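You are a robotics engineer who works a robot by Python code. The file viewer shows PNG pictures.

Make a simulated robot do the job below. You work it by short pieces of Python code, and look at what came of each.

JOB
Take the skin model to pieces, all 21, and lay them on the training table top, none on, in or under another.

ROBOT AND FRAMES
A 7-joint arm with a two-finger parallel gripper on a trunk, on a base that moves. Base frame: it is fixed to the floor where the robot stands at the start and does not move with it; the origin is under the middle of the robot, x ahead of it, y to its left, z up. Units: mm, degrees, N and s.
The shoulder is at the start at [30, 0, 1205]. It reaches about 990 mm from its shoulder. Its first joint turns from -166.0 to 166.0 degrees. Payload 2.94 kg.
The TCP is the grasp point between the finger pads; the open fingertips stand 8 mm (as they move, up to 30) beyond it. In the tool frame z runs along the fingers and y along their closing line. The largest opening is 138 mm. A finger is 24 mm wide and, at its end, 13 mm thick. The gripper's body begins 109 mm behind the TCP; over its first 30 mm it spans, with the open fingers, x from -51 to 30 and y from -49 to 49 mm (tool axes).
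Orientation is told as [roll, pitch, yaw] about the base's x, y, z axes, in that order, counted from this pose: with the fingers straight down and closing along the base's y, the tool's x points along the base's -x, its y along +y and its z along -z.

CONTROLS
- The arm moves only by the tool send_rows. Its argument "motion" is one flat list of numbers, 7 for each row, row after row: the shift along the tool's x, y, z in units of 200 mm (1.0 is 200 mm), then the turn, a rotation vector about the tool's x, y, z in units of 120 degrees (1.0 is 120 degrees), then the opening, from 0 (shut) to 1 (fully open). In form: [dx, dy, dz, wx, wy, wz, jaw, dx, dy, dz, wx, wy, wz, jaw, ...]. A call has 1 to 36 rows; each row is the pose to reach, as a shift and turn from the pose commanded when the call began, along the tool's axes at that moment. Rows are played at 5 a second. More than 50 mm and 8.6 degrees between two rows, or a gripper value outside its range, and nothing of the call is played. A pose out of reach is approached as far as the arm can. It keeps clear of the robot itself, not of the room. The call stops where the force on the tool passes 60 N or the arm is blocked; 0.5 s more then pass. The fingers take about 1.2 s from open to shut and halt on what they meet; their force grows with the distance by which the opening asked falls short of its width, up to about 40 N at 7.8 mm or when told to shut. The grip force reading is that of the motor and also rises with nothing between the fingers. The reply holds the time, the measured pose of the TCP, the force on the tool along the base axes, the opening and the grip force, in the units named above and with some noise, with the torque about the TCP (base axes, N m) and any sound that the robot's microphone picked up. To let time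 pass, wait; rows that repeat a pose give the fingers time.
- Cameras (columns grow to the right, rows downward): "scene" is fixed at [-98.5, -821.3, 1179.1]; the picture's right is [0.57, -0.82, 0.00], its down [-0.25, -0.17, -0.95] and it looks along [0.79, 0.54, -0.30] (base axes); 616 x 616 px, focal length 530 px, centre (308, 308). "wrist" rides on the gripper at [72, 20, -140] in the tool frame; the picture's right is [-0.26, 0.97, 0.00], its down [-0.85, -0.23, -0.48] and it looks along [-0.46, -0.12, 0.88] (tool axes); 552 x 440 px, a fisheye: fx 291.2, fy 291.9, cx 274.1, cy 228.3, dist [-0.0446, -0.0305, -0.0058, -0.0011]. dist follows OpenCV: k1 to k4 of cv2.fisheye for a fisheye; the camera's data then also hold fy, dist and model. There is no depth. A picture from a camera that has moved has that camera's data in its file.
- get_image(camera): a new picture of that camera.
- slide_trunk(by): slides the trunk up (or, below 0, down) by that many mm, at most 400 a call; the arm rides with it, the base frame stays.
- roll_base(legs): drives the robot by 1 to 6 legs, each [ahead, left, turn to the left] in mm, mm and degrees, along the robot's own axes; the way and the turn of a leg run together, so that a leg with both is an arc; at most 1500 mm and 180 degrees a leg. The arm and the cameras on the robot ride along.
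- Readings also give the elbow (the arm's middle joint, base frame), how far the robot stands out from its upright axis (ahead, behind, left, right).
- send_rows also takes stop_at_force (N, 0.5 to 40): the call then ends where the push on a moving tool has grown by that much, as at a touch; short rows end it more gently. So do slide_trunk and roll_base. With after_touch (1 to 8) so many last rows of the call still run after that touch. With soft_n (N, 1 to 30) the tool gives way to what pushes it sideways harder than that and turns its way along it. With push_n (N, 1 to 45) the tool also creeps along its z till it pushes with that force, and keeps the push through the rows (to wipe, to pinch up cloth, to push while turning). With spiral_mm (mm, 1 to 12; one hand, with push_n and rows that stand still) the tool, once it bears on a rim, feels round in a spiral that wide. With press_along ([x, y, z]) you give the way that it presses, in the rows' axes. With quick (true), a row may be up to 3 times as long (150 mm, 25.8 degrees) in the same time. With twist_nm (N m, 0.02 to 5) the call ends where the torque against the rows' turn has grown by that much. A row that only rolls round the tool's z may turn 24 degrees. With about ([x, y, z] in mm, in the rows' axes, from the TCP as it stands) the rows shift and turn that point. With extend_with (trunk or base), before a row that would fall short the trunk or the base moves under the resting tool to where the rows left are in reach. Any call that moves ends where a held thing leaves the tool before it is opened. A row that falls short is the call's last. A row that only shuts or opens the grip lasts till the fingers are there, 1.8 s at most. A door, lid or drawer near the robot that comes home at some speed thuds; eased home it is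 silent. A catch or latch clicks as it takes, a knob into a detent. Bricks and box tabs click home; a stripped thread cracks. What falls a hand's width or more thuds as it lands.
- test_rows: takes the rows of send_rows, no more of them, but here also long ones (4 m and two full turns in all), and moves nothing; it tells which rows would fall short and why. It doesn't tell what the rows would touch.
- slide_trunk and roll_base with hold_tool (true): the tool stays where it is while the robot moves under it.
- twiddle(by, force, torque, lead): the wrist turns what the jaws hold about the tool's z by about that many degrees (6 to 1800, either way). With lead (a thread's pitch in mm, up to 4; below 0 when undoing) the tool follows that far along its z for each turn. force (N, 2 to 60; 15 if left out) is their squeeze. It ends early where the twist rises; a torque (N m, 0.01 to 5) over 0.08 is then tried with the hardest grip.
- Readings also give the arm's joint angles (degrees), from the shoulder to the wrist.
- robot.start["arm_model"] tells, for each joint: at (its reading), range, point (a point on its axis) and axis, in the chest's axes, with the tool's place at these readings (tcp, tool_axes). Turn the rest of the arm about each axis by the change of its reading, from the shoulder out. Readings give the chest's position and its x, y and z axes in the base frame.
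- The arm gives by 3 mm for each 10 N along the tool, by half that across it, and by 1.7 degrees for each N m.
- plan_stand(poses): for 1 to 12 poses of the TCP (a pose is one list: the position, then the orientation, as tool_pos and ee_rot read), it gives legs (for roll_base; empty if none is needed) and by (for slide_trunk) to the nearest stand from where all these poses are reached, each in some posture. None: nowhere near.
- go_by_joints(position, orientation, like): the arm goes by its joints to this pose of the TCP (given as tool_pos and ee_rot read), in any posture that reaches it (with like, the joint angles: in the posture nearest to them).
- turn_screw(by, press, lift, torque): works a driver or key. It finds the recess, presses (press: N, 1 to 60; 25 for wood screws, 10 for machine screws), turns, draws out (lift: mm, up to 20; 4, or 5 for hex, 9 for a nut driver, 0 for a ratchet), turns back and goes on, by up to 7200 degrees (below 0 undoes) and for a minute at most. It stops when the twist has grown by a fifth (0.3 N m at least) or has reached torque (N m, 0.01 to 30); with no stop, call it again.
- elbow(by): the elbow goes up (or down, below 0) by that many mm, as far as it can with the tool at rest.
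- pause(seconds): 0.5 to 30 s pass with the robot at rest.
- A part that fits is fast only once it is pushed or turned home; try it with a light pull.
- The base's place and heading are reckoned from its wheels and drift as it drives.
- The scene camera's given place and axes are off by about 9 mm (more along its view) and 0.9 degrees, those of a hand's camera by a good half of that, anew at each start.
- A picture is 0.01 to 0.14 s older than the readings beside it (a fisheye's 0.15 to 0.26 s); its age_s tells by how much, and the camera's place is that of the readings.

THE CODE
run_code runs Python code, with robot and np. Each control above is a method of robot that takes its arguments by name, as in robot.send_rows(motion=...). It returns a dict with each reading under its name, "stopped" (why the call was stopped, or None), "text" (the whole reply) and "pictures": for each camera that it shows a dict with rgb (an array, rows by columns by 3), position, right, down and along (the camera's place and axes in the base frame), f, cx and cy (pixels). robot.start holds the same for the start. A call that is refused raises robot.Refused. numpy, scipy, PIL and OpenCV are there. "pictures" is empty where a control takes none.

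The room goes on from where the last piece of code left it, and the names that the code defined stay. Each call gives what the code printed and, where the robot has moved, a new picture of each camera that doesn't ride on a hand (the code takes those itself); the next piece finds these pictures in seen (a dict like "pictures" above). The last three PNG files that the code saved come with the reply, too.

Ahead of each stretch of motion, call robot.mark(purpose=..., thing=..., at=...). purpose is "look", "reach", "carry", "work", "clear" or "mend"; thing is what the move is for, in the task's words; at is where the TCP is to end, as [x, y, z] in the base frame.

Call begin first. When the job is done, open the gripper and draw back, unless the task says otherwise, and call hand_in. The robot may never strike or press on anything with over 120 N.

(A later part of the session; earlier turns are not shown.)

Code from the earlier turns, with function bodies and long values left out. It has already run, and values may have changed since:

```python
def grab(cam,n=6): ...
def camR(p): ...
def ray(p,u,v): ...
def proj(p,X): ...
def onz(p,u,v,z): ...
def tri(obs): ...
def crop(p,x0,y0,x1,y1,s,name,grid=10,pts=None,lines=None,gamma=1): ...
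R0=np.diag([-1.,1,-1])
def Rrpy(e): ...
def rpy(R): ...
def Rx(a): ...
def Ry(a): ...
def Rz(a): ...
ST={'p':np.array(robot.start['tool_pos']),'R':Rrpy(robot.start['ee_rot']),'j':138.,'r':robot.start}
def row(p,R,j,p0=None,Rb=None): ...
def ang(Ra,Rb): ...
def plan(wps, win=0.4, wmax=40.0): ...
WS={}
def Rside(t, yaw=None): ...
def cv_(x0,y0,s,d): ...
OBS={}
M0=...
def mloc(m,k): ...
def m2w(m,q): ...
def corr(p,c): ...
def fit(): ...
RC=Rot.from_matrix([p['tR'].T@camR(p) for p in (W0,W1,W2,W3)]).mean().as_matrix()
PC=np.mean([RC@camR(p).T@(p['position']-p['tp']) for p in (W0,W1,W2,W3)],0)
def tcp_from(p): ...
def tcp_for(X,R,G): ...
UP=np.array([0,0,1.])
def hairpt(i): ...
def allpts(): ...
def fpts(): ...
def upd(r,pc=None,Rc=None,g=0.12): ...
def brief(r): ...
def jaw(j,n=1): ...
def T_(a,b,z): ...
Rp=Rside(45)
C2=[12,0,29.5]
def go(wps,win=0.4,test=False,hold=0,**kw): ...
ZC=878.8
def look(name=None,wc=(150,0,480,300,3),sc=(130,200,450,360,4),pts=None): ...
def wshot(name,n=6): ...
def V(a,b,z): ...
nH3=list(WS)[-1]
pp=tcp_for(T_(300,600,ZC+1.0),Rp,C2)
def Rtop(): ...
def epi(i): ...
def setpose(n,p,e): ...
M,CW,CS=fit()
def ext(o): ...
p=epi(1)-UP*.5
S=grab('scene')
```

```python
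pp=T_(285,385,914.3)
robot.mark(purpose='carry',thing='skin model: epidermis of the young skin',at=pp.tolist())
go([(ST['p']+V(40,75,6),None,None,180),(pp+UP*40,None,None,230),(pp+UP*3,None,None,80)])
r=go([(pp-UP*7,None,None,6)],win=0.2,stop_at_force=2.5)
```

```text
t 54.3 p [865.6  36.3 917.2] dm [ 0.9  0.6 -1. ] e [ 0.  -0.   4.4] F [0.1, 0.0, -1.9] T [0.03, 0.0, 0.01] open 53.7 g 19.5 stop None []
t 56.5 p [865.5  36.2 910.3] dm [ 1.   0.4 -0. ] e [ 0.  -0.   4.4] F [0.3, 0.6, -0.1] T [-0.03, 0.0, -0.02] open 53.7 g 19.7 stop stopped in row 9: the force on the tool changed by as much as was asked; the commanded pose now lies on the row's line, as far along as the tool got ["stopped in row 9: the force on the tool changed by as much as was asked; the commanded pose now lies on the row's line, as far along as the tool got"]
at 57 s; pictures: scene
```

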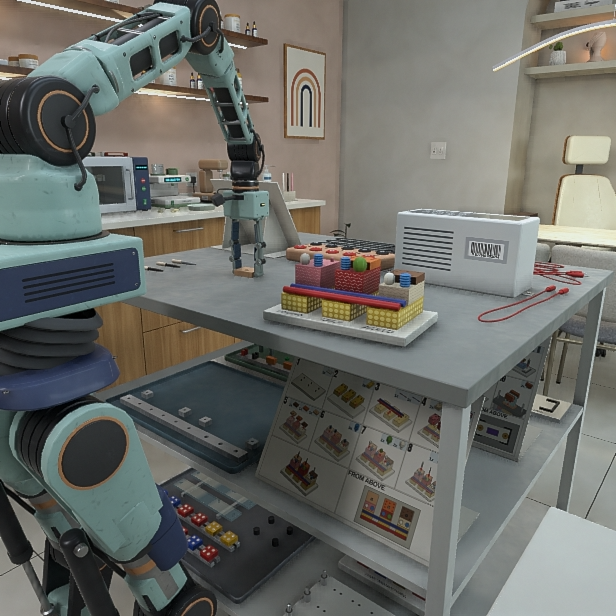

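```python
ZE=910.6
robot.mark(purpose='clear',thing='skin model: epidermis of the young skin',at=(ST['p']+UP*35).tolist())
jaw(68)
p=epi(2)-UP*.5
robot.mark(purpose='reach',thing='skin model: epidermis of the oily skin',at=p.tolist())
go([(ST['p']+UP*35,None,None,110),(p+V(55,130,50),None,None,230),(p+UP*36,Rtop(),None,200),(p,None,None,60)])
r=jaw(49); assert 51<r['opening']<56
robot.mark(purpose='work',thing='skin model: epidermis of the oily skin',at=(ST['p']+UP*26).tolist())
go([(ST['p']+UP*10,None,None,25),(ST['p']+UP*26,None,None,60)])
look(wc=(110,40,460,340,3));
```

```text
t 57.1 p [865.7  36.3 910.3] dm [ 0.8  0.3 -0.1] e [ 0.  -0.1  4.4] F [-0.4, -0.4, -0.2] T [-0.01, 0.03, -0.02] open 68.6 g 0.2 stop None ['mean force: [-0.11, 0.38, 0.01]']
t 61.0 p [ 732.2 -360.6 1003.9] dm [-0.  -0.3 -1.7] e [ 0.  -0.1  4.3] F [-0.9, 0.1, -0.2] T [0.02, -0.03, -0.03] open 68.6 g 0.0 stop None []
t 62.0 p [ 732.3 -360.6 1003.8] dm [ 0.4 -0.  -0.4] e [ 0.  -0.1  4.3] F [0.2, -0.2, 0.1] T [0.0, 0.03, 0.0] open 54.1 g 19.0 stop None ['mean force: [0.11, 0.21, 0.14]']
t 63.5 p [ 732.2 -360.6 1029.6] dm [-0.8 -0.3 -1.1] e [ 0.1 -0.1  4.4] F [-0.2, 0.2, -0.4] T [0.02, 0.01, 0.0] open 54.1 g 19.1 stop None []
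q [38.3, 30.5, 13.6, 100.1, -8.6, 50.2, -25.2] elbow [462.3, -252.9, 1498.2]
at 64 s; pictures: scene, a.png, b.png
```

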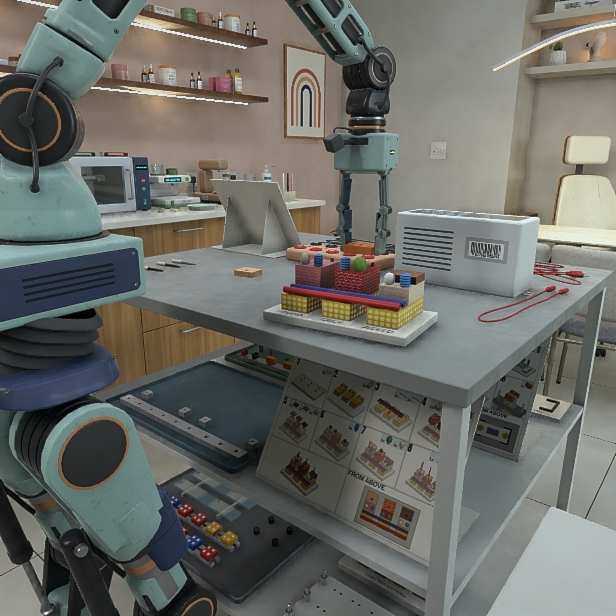

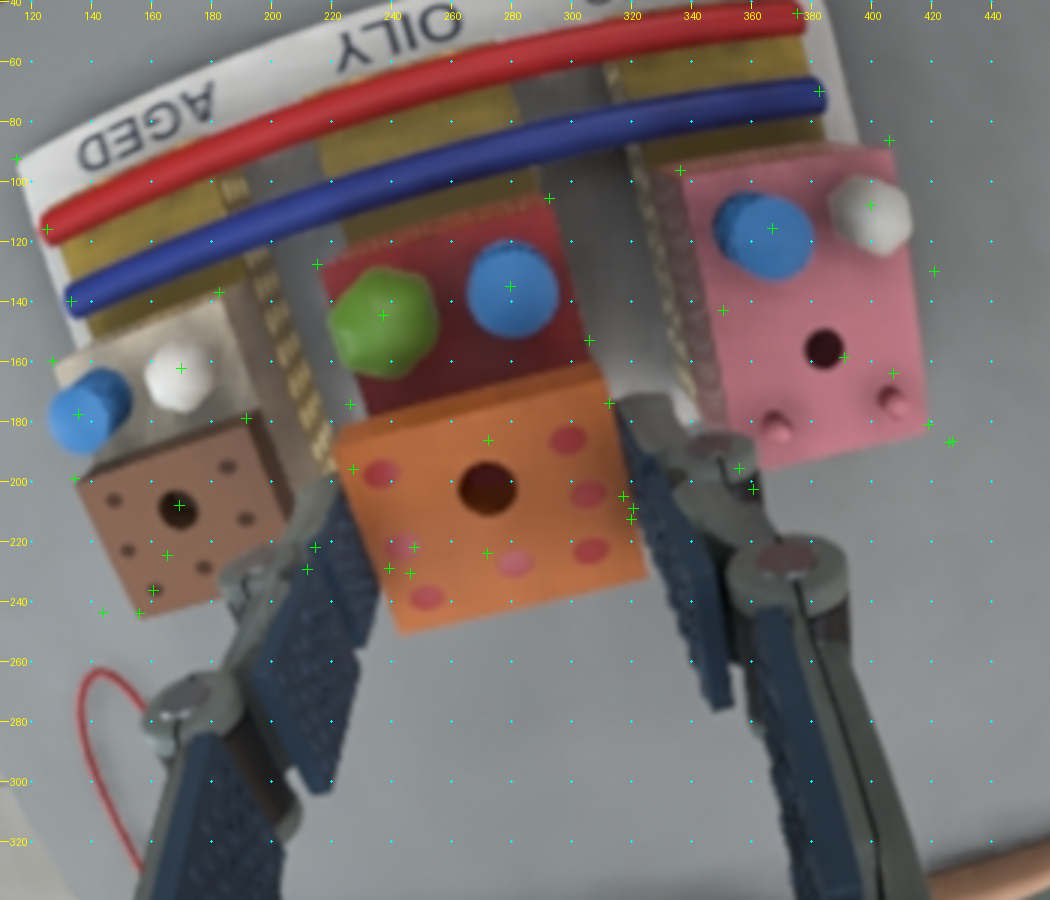

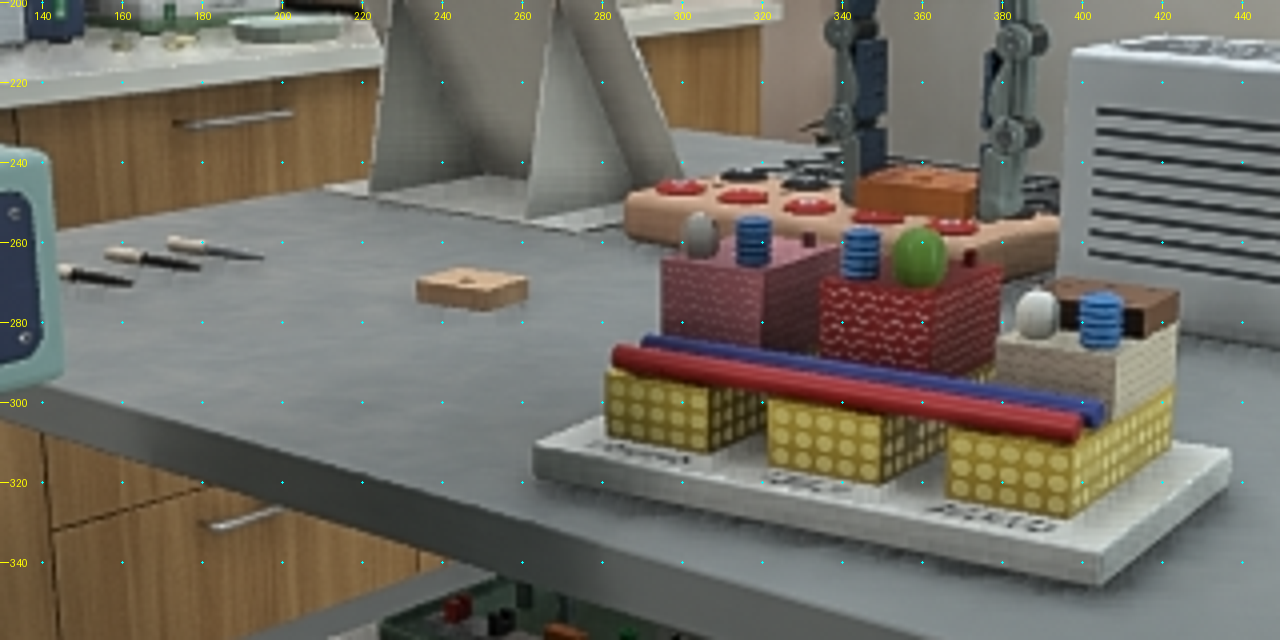

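```python
pp=T_(285,295,ZE)
robot.mark(purpose='carry',thing='skin model: epidermis of the oily skin',at=pp.tolist())
go([(ST['p']+V(70,125,4),None,None,200),(pp+UP*35,None,None,230),(pp+UP*6,None,None,90),(pp,None,None,20)])
robot.mark(purpose='clear',thing='skin model: epidermis of the oily skin',at=(ST['p']+UP*35).tolist())
jaw(68)
p=epi(3)-UP*.5
robot.mark(purpose='reach',thing='skin model: epidermis of the aged skin',at=p.tolist())
go([(ST['p']+UP*35,None,None,110),(p+V(70,170,58),None,None,230),(p+UP*46,Rtop(),None,200),(p,None,None,65)])
r=jaw(49); assert 51<r['opening']<56
robot.mark(purpose='work',thing='skin model: epidermis of the aged skin',at=(ST['p']+UP*40).tolist())
go([(ST['p']+UP*10,None,None,25),(ST['p']+UP*40,None,None,70)])
look(wc=(110,40,460,340,3));
```

```text
t 66.5 p [872.7 -53.5 910.4] dm [ 1.2  0.5 -1.5] e [ 0.1 -0.1  4.4] F [0.1, 0.3, 0.3] T [0.0, -0.03, 0.0] open 54.1 g 18.6 stop None []
t 67.0 p [872.8 -53.4 910.2] dm [ 1.   0.4 -1.4] e [ 0.1 -0.1  4.4] F [-0.4, -0.4, -0.3] T [-0.04, 0.01, 0.0] open 68.5 g 0.0 stop None ['mean force: [-0.19, -0.13, -0.18]']
t 70.9 p [ 738.5 -443.8  988. ] dm [-0.1 -0.4 -0.9] e [ 0.  -0.   4.3] F [0.5, 0.4, -0.7] T [0.02, 0.0, -0.01] open 68.5 g 0.1 stop None []
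t 71.8 p [ 738.5 -443.9  987.9] dm [-0.2 -0.3 -0.7] e [ 0.  -0.   4.2] F [0.0, 0.0, -0.2] T [0.01, 0.02, -0.01] open 54.1 g 19.7 stop None ['mean force: [-0.11, -0.03, -0.04]']
t 73.5 p [ 738.6 -443.9 1027.9] dm [ 0.8 -0.6  0.1] e [-0.  -0.   4.2] F [-0.9, -0.5, -0.3] T [0.03, 0.0, 0.0] open 54.1 g 19.2 stop None []
q [44.0, 37.4, 12.7, 88.2, -9.4, 55.3, -32.3] elbow [470.9, -294.9, 1469.7]
at 74 s; pictures: scene, a.png, b.png
```

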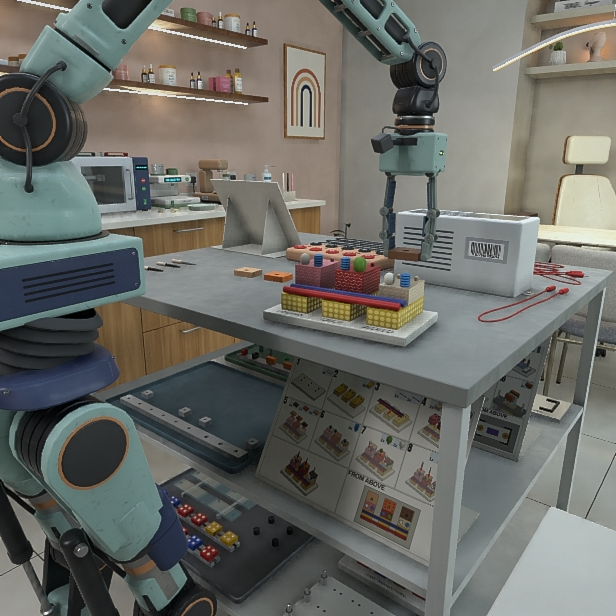

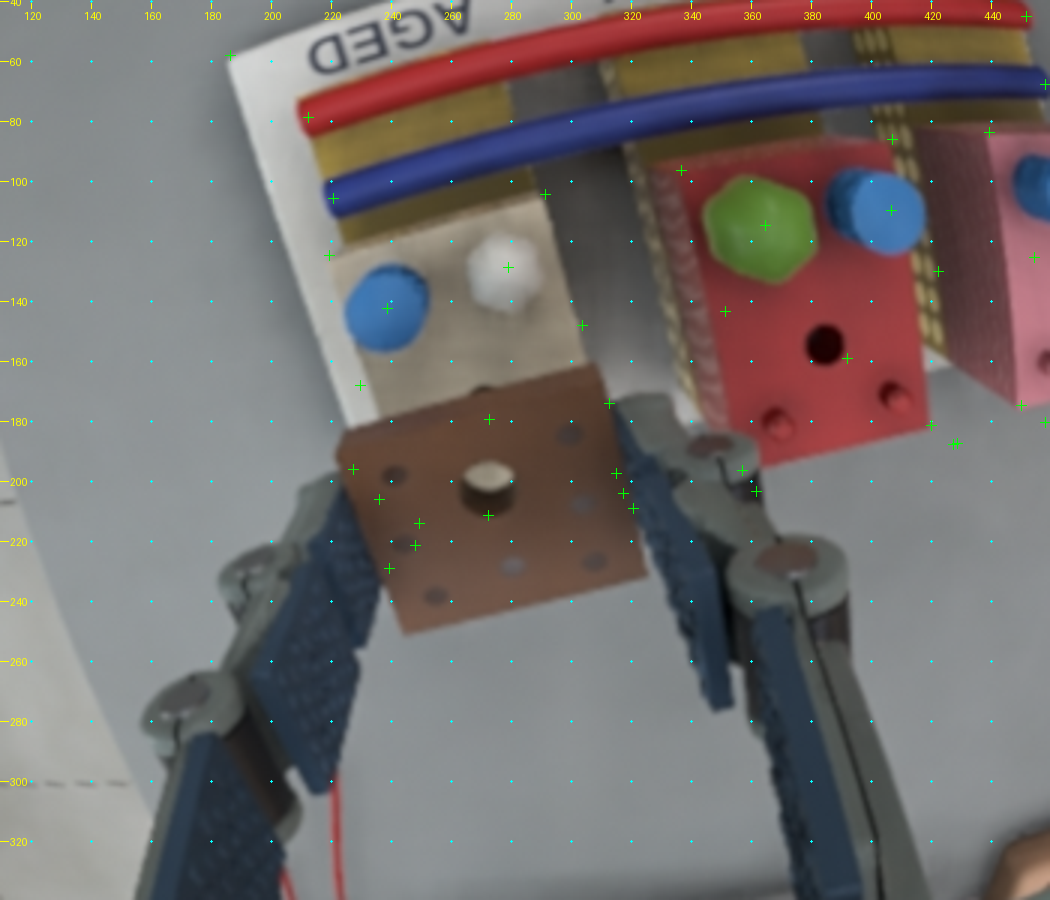

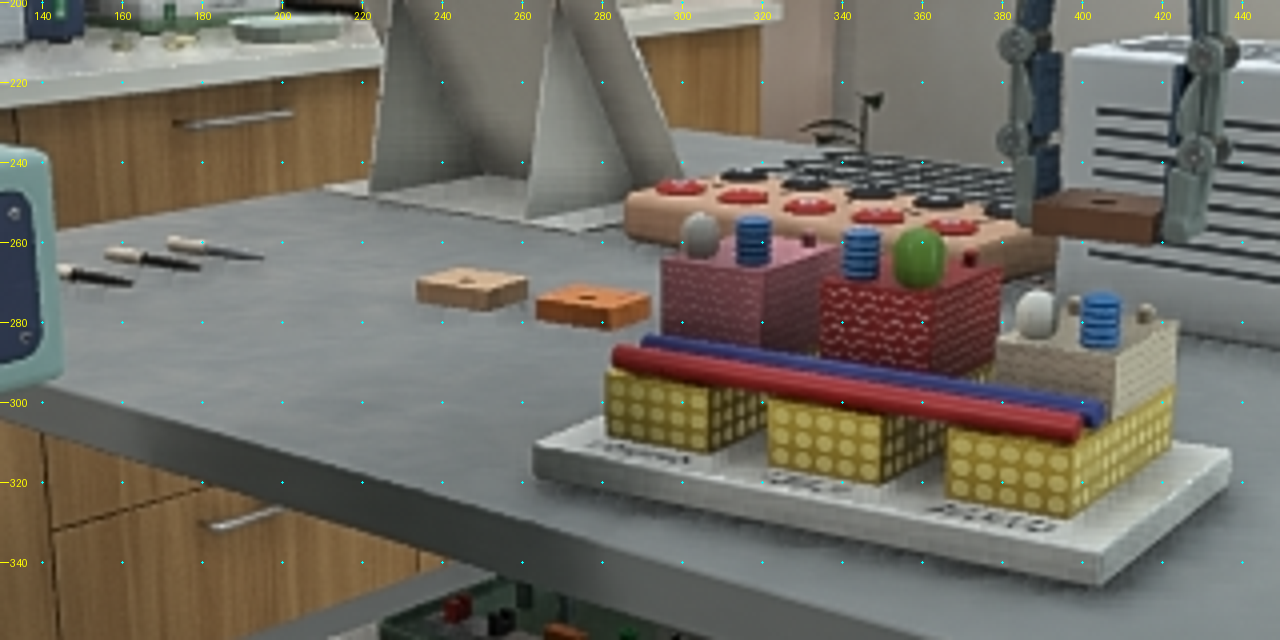

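```python
pp=T_(285,205,ZE-.4)
robot.mark(purpose='carry',thing='skin model: epidermis of the aged skin',at=pp.tolist())
go([(ST['p']+V(90,140,4),None,None,200),(pp+UP*35,None,None,230),(pp+UP*6,None,None,90),(pp,None,None,20)])
robot.mark(purpose='clear',thing='skin model: epidermis of the aged skin',at=(ST['p']+UP*35).tolist())
jaw(68)
GB=[2,0,24.6]
R=Rside(-17); p=tcp_for(m2w(M,mloc(M,'g1'))+V(.8,.5,0),R,GB); print(p,(p+R@[-12,0,29.4]))
robot.mark(purpose='reach',thing='skin model: white gland of the young skin',at=p.tolist())
go([(ST['p']+UP*38,None,None,110),(p+V(0,5,40),R,33,200),(p+UP*3,None,None,60)])
look(wc=(170,80,400,290,5),sc=(260,200,400,310,8));
```

```text
t 76.4 p [ 879.6 -143.3  910.2] dm [-0.4 -0.6 -0.7] e [-0.  -0.   4.2] F [0.1, -0.5, 3.1] T [0.04, 0.08, -0.03] open 54.1 g 19.8 stop None []
t 77.0 p [ 879.6 -143.4  910. ] dm [ 0.3 -0.9 -1.7] e [ 0.  -0.   4.2] F [-0.4, -0.4, 0.3] T [0.02, -0.04, 0.0] open 68.3 g 0.1 stop None ['mean force: [0.09, -0.07, 1.06]']
[ 686.5 -256.8 1006.7] [ 686.3 -253.9  975.1]
t 81.1 p [ 686.3 -256.7 1009.7] dm [-1.6  0.7  0.4] e [ 0.  17.  94.3] F [-0.2, -0.3, -0.1] T [-0.01, 0.0, 0.0] open 33.8 g 0.0 stop None []
q [27.0, 22.0, 22.7, 122.8, -40.3, 41.1, -68.2] elbow [442.3, -191.1, 1527.1]
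at 81 s; pictures: scene, a.png, b.png
```

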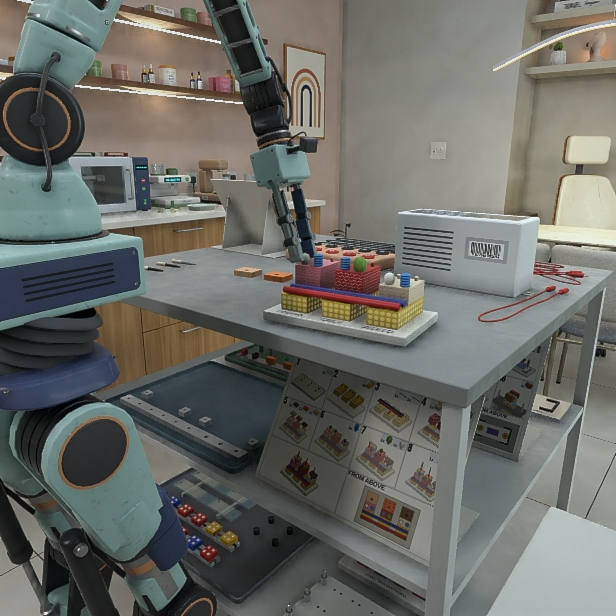

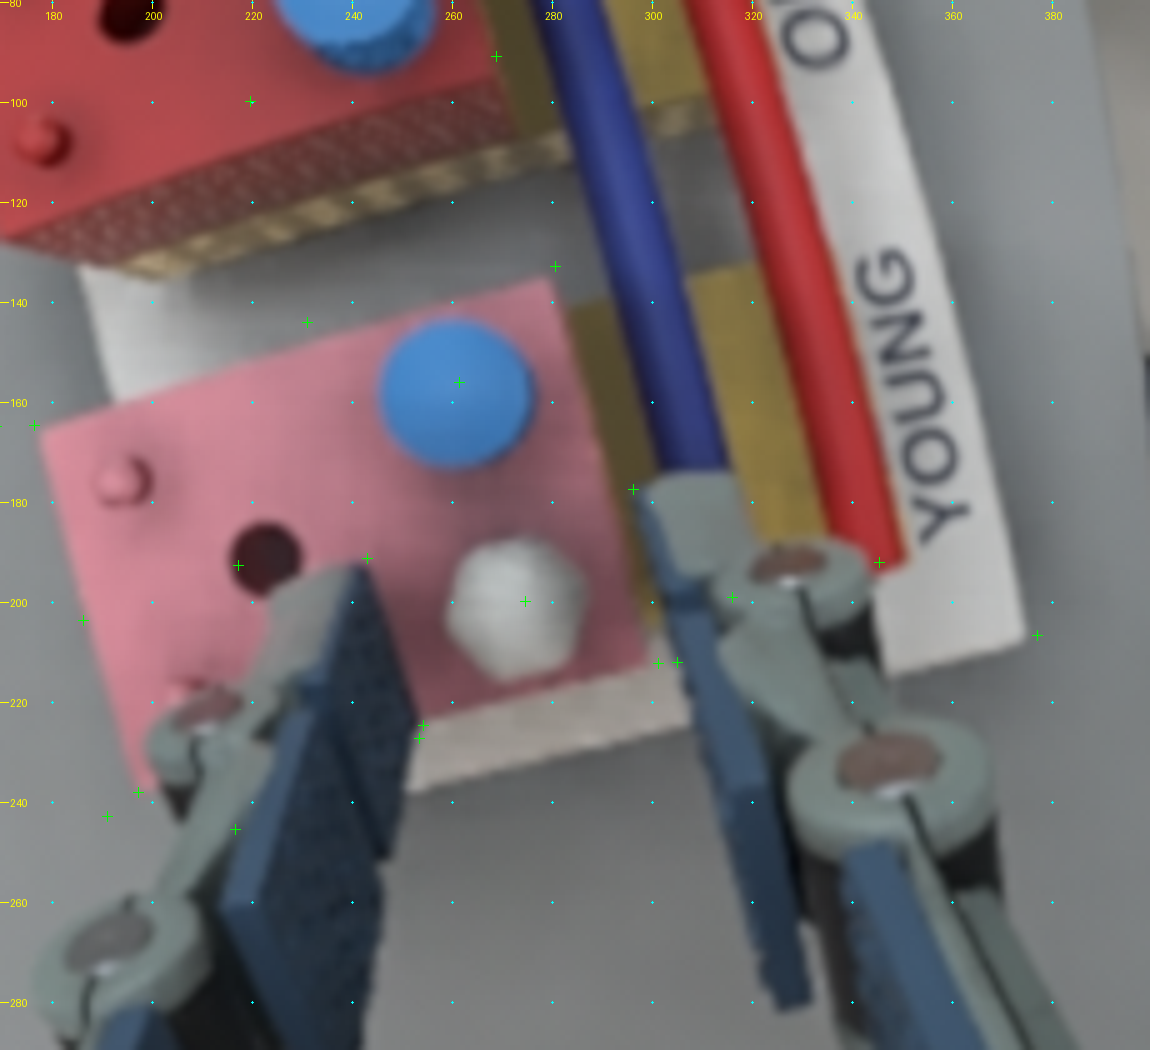

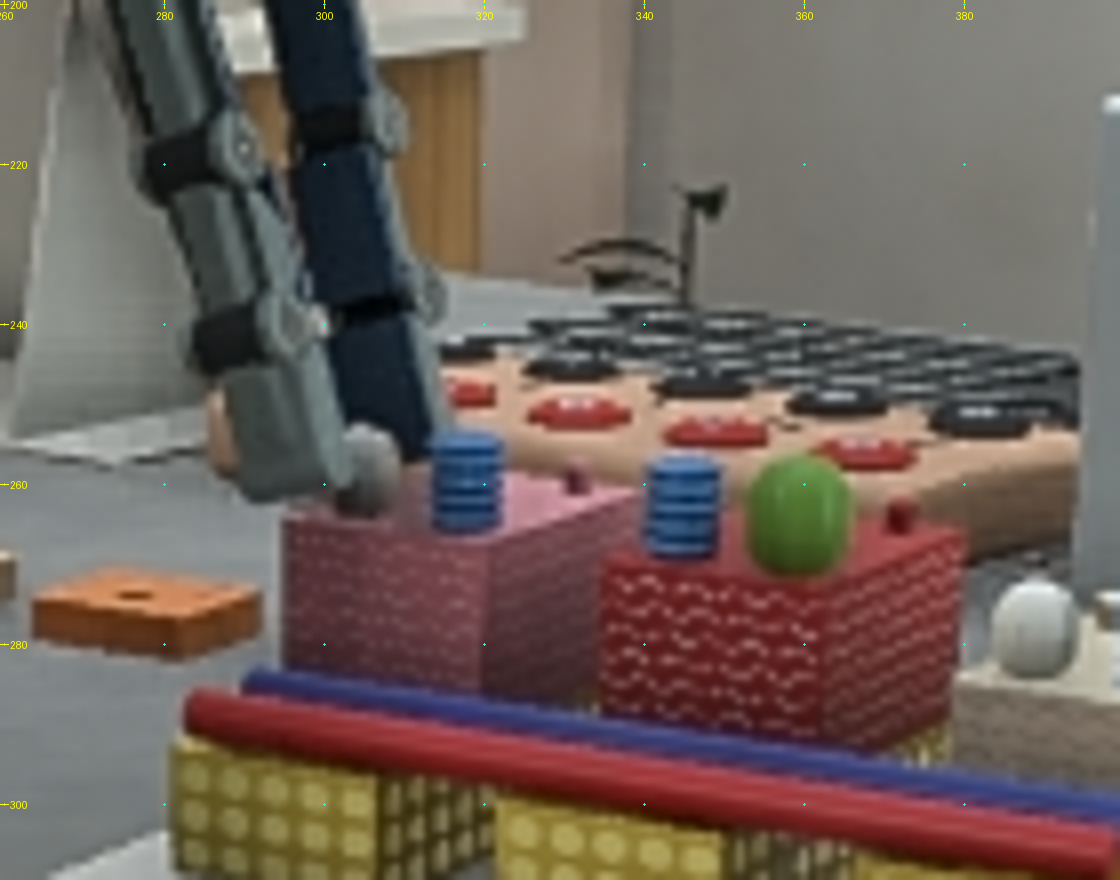

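```python
go([(p+V(.3,.3,0),None,26,30)],win=0.2)
r=jaw(12.5)
robot.mark(purpose='work',thing='skin model: white gland of the young skin',at=(ST['p']+UP*28).tolist())
go([(ST['p']+UP*10,None,None,25),(ST['p']+UP*28,None,None,60)])
look(wc=(170,80,400,290,5),sc=(260,200,400,310,8));
```

```text
t 81.8 p [ 686.7 -256.5 1006.7] dm [-1.  -0.5  0.1] e [ 0.  17.  94.3] F [1.1, -1.3, -0.6] T [0.03, 0.01, 0.0] open 25.6 g 0.0 stop None []
t 82.6 p [ 686.7 -256.5 1006.7] dm [-1.1 -0.4  0.2] e [ 0.  17.  94.3] F [-0.6, -0.1, 3.2] T [-0.03, 0.04, -0.03] open 18.0 g 23.2 stop None ['mean force: [0.07, 0.03, 0.33]']
t 84.1 p [ 686.6 -256.5 1034.7] dm [-0.7  0.2 -0.1] e [ 0.  17.1 94.3] F [0.9, -0.3, 0.3] T [-0.05, 0.0, -0.02] open 18.0 g 22.9 stop None []
q [28.3, 19.1, 24.1, 121.9, -36.8, 44.0, -72.0] elbow [423.9, -184.2, 1535.1]
at 84 s; pictures: scene, a.png, b.png
```

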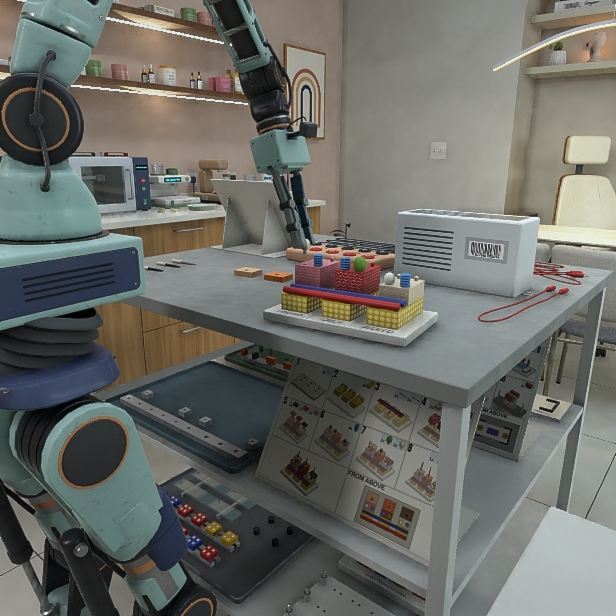

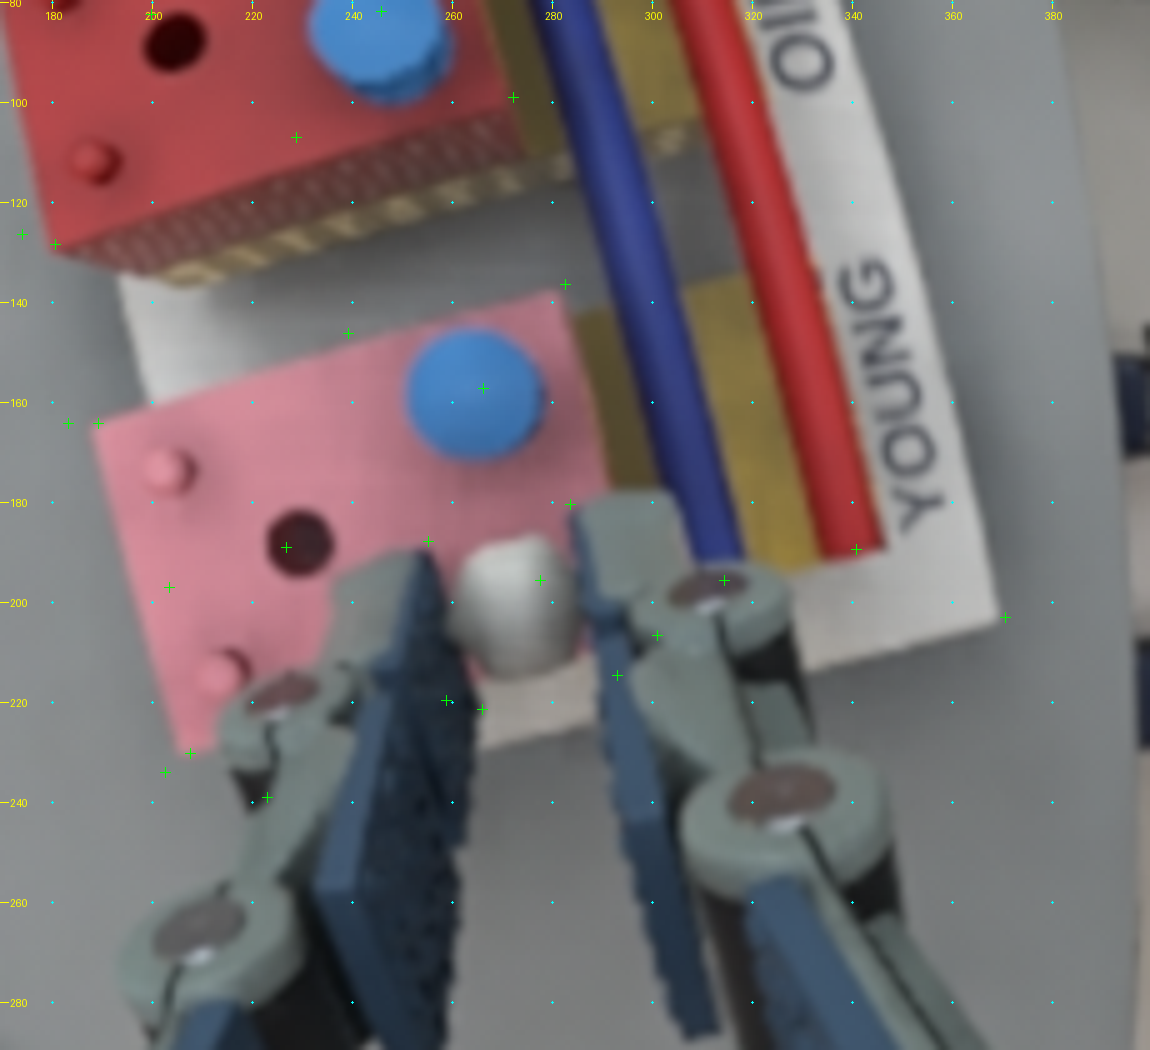

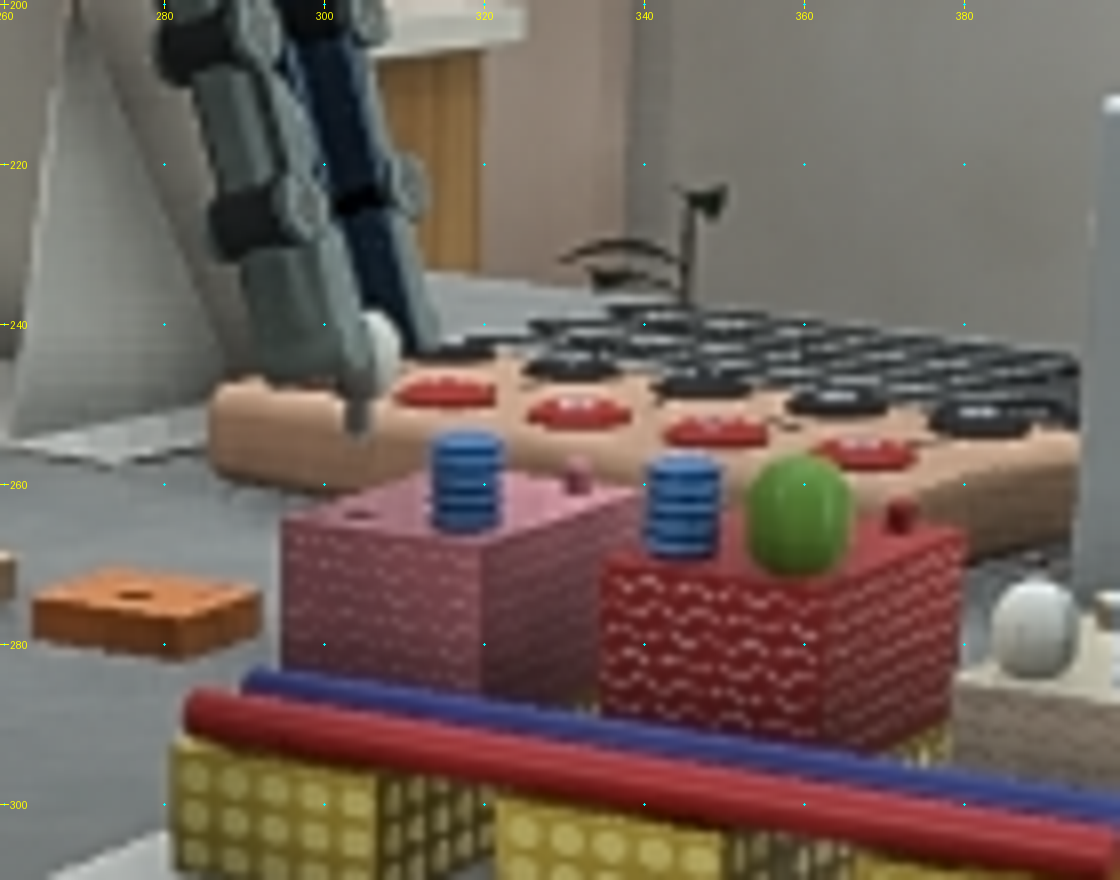

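```python
Rq=Rside(50)
pp=tcp_for(T_(160,520,ZC+1.2),Rq,C2)
robot.mark(purpose='carry',thing='skin model: white gland of the young skin',at=pp.tolist())
go([(ST['p']+V(10,60,2),Rside(-7),None,200),(pp+UP*38,Rq,None,230),(pp+UP*7,None,None,100),(pp,None,None,22)])
robot.mark(purpose='clear',thing='skin model: white gland of the young skin',at=(ST['p']+UP*35).tolist())
jaw(26,2)
W=wshot('g1rel'); crop(W,170,100,380,290,5,'c.png',grid=0)
GC=[0.5,0,29.4]
def bluept(i,d=(0,0)): return m2w(M,mloc(M,'b%d'%i))+V(d[0],d[1],-M['hb']+8.3)
Rb=Rside(-35); p=tcp_for(bluept(1,(.8,.8)),Rb,GC); print(p,p+Rb@[-12,0,29.4])
robot.mark(purpose='reach',thing='skin model: blue gland of the young skin',at=p.tolist())
go([(ST['p']+UP*35,None,None,100),(p+V(0,30,36),Rb,31,220),(p,None,None,60)])
look(wc=(170,80,400,290,5));
```

```text
t 87.4 p [731.3 146.3 908.5] dm [-1.   1.4  2.3] e [  0.  -50.   94.3] F [0.4, 0.0, -0.1] T [0.04, 0.0, 0.0] open 18.0 g 22.8 stop None []
t 88.2 p [731.  146.5 908.8] dm [-1.7  1.5  2.4] e [  0.  -50.   94.3] F [-0.3, 0.0, 0.4] T [0.01, -0.02, 0.0] open 26.0 g 0.0 stop None ['mean force: [-0.04, -0.13, -0.11]']
[ 688.  -275.9 1006.2] [ 688.5 -282.9  975.3]
t 92.4 p [ 687.8 -275.9 1006.1] dm [-1.   0.5 -0.9] e [ 0.  35.  94.3] F [1.0, 0.3, -0.1] T [0.01, 0.01, 0.03] open 29.0 g 0.0 stop None []
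q [7.1, 25.7, 9.3, 124.9, -60.2, 46.6, -43.2] elbow [478.1, -149.1, 1516.9]
at 92 s; pictures: scene, c.png, a.png, b.png
```

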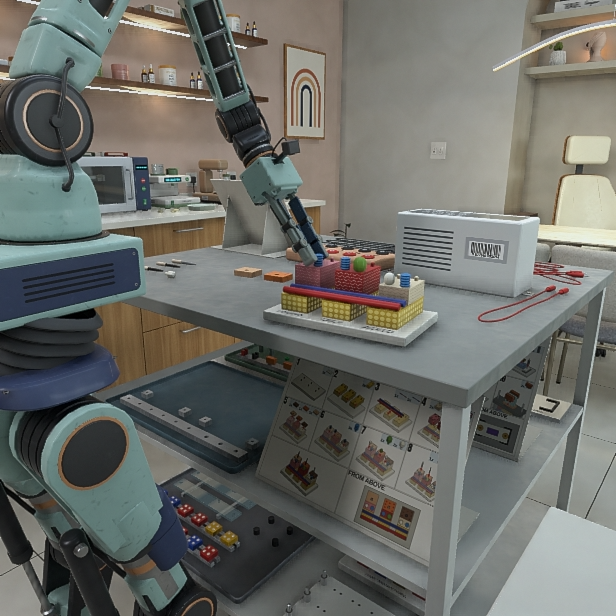

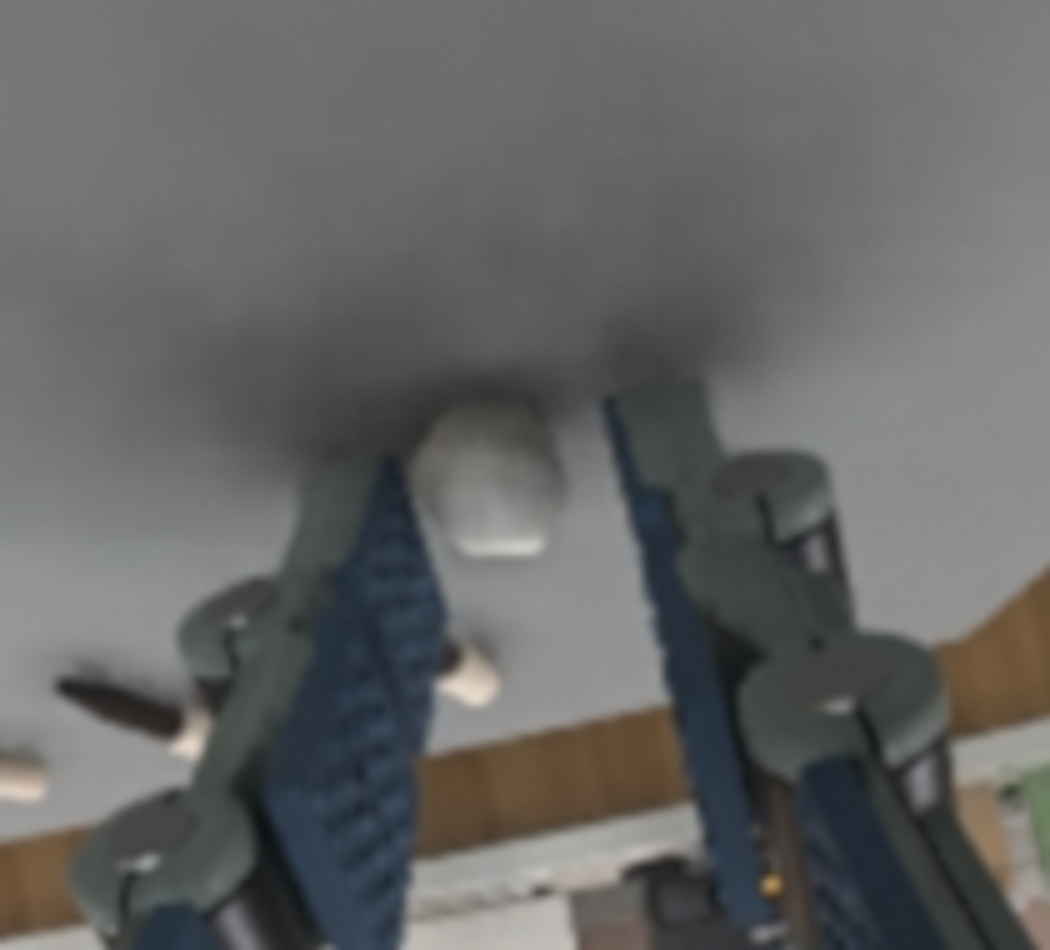

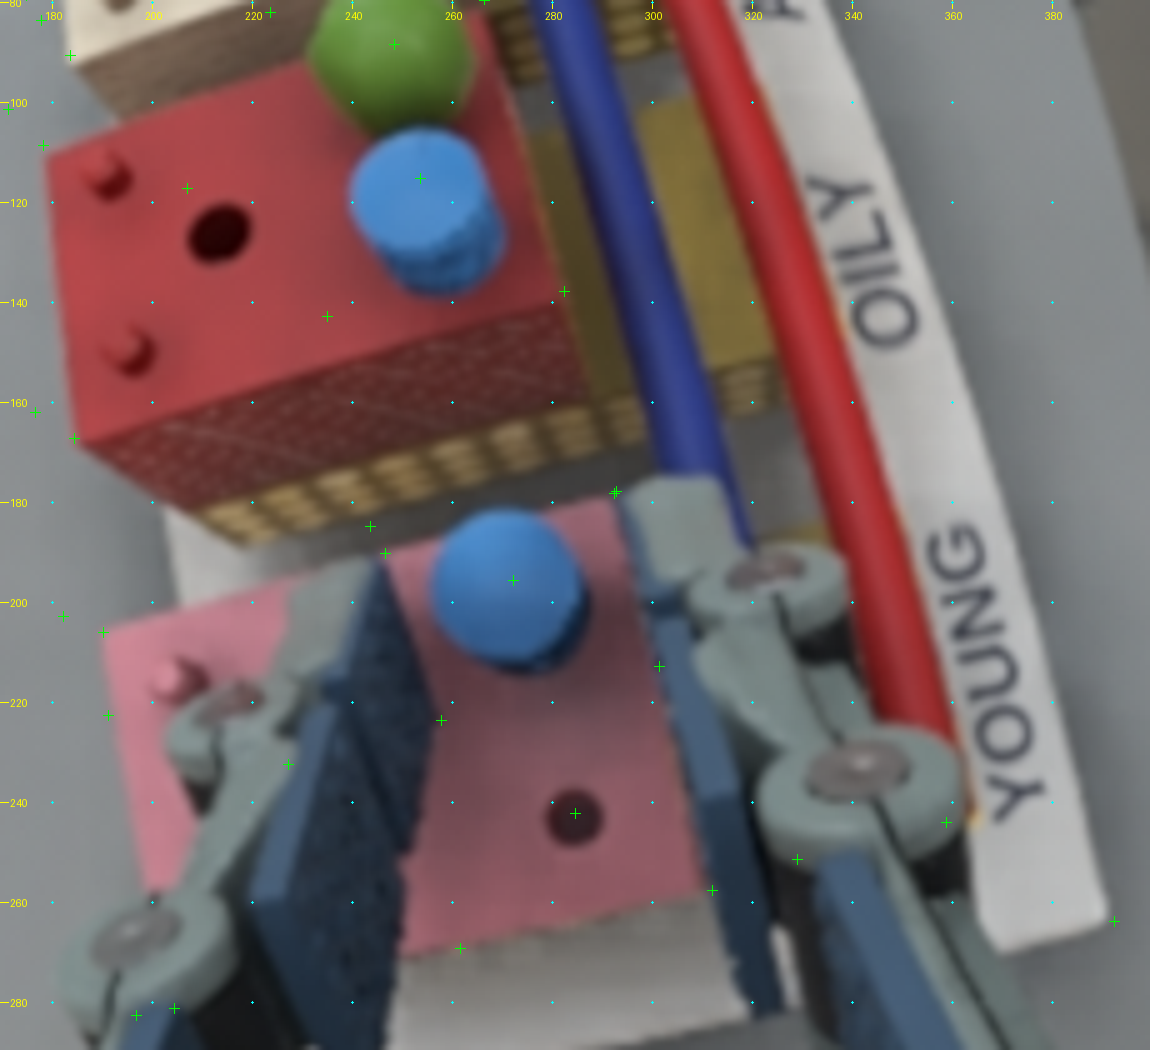

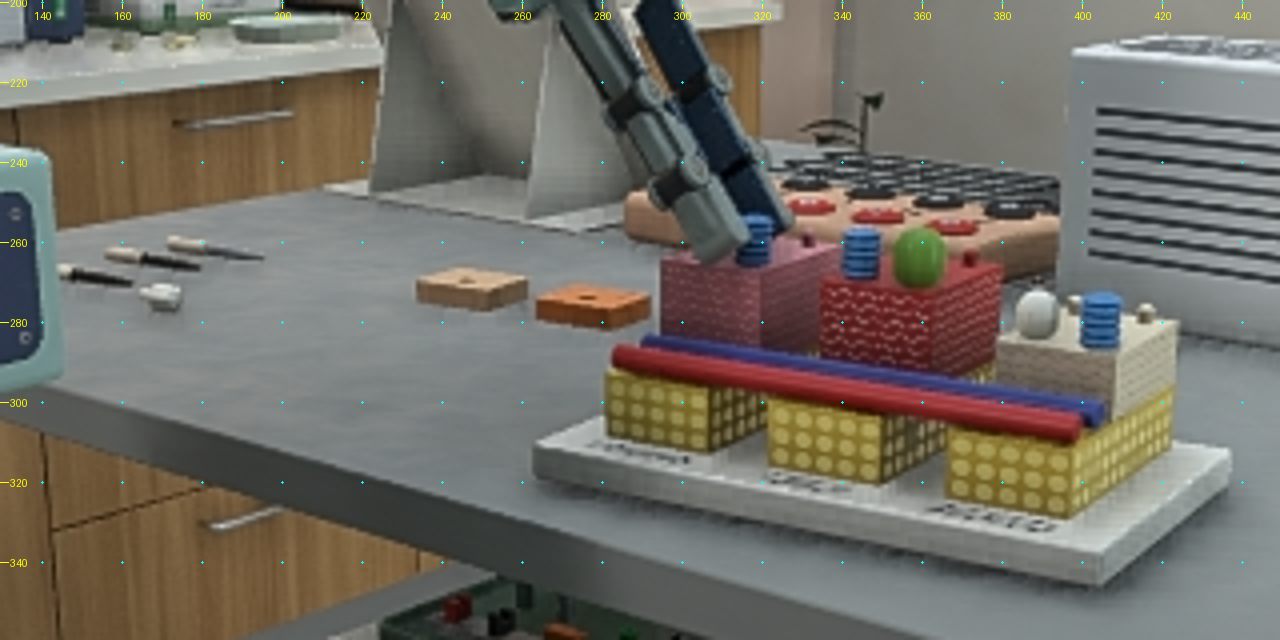

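```python
def pull(thing,j,lo,hi,h):
    r=jaw(j); assert lo<r['opening']<hi, r['opening']
    robot.mark(purpose='work',thing=thing,at=(ST['p']+UP*h).tolist())
    r=go([(ST['p']+UP*9,None,None,25),(ST['p']+UP*h,None,None,70)])
    assert not r['stopped'] and lo<r['opening']<hi
    return r
def laygland(thing,a,b,dz,via,jo):
    pp=tcp_for(T_(a,b,ZC+dz),Rq,C2)
    robot.mark(purpose='carry',thing=thing,at=pp.tolist())
    r=go([via,(pp+UP*38,Rq,None,230),(pp+UP*7,None,None,100),(pp,None,None,22)]); assert not r['stopped']
    robot.mark(purpose='clear',thing=thing,at=(ST['p']+UP*35).tolist())
    jaw(jo,2)
    W=wshot('rel'); crop(W,130,80,420,300,4,'c.png',grid=0)
th='skin model: blue gland of the young skin'
pull(th,12.5,15,21,28)
look(wc=(170,80,400,290,4));
```

```text
t 93.2 p [ 687.7 -275.8 1006. ] dm [-0.8  0.5 -0.8] e [-0.  35.  94.3] F [-0.6, -1.0, 0.0] T [0.01, 0.01, 0.01] open 18.3 g 23.7 stop None ['mean force: [-0.2, 0.02, 0.0]']
t 94.7 p [ 687.8 -275.8 1034. ] dm [ 0.4 -0.3  0.2] e [-0.  35.  94.3] F [-0.3, -0.4, -0.4] T [0.03, 0.0, 0.01] open 18.3 g 23.1 stop None []
q [8.0, 21.7, 10.5, 124.4, -56.3, 49.0, -48.4] elbow [451.5, -145.1, 1525.4]
at 95 s; pictures: scene, a.png, b.png
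```

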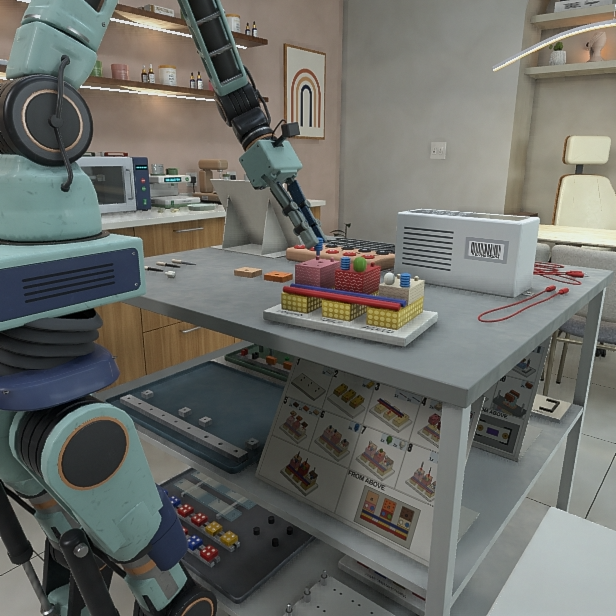

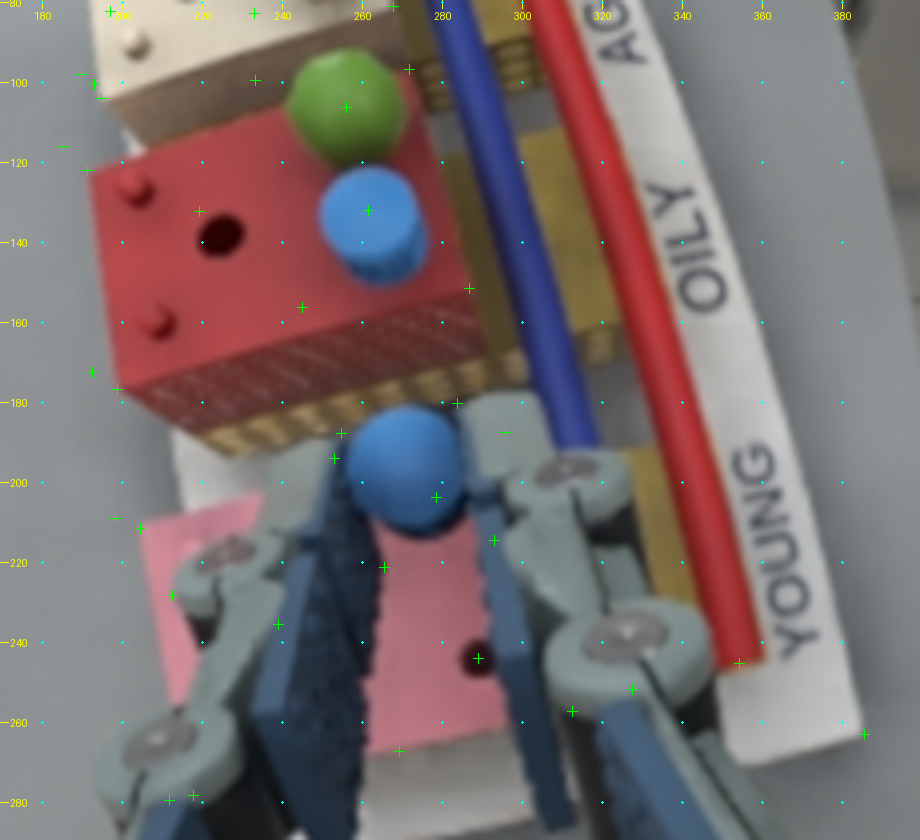

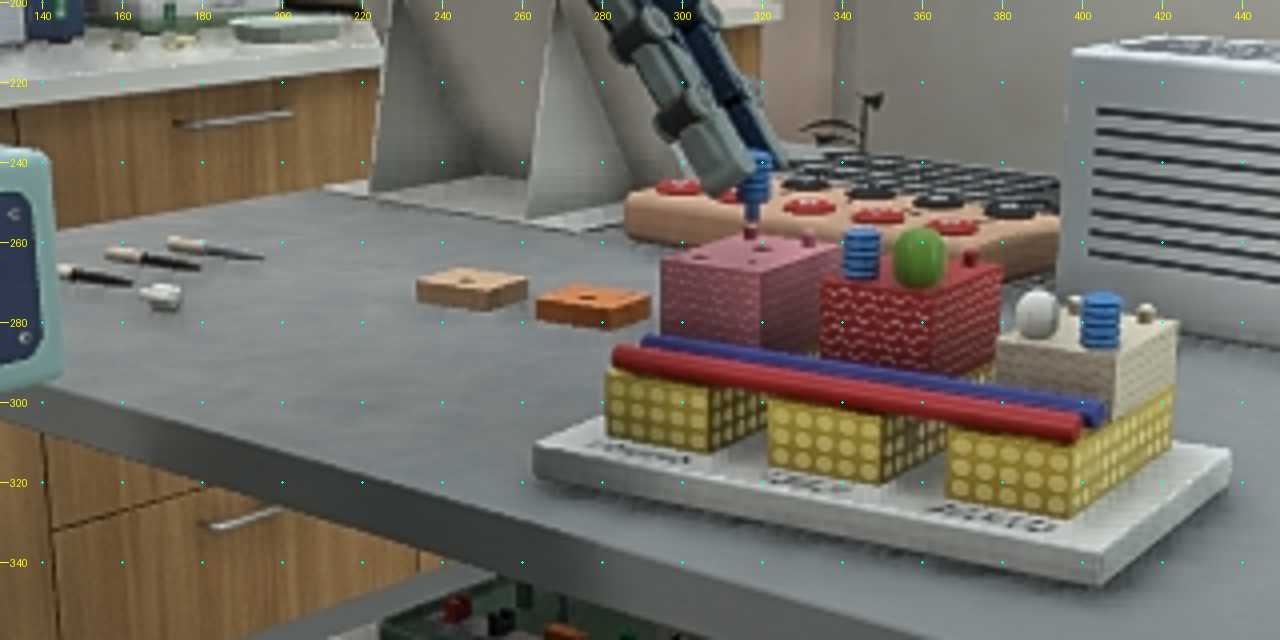

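```python
laygland(th,222,520,2.6,(ST['p']+V(10,80,4),Rside(-20),None,200),26)
th='skin model: blue gland of the oily skin'
p=tcp_for(bluept(2,(.8,1.2)),Rb,GC)
robot.mark(purpose='reach',thing=th,at=p.tolist())
go([(ST['p']+UP*35,None,None,100),(p+V(20,140,36),Rside(-20),None,220),(p+V(0,22,28),Rb,31,200),(p,None,None,60)])
look(wc=(170,80,400,290,4));
```

```text
t 98.3 p [793.1 151.1 909.6] dm [-0.5  0.8  0.4] e [  0.  -50.   94.3] F [0.1, -0.7, -0.1] T [-0.02, 0.03, 0.01] open 18.3 g 23.0 stop None []
t 99.1 p [793.1 151.2 909.6] dm [-0.4  0.7  0.3] e [  0.1 -50.   94.3] F [0.5, -0.4, -0.6] T [0.02, 0.02, -0.01] open 25.8 g 0.1 stop None ['mean force: [0.43, -0.01, -0.13]']
t 103.7 p [ 692.2 -331.2 1006.2] dm [ 0.4 -0.2 -0.5] e [ 0.  35.  94.3] F [1.0, -0.6, 0.5] T [0.01, 0.0, 0.02] open 29.1 g 0.0 stop None []
q [10.6, 26.0, 4.0, 123.4, -61.7, 41.9, -49.4] elbow [472.3, -161.6, 1512.4]
at 104 s; pictures: scene, c.png, a.png, b.png
```

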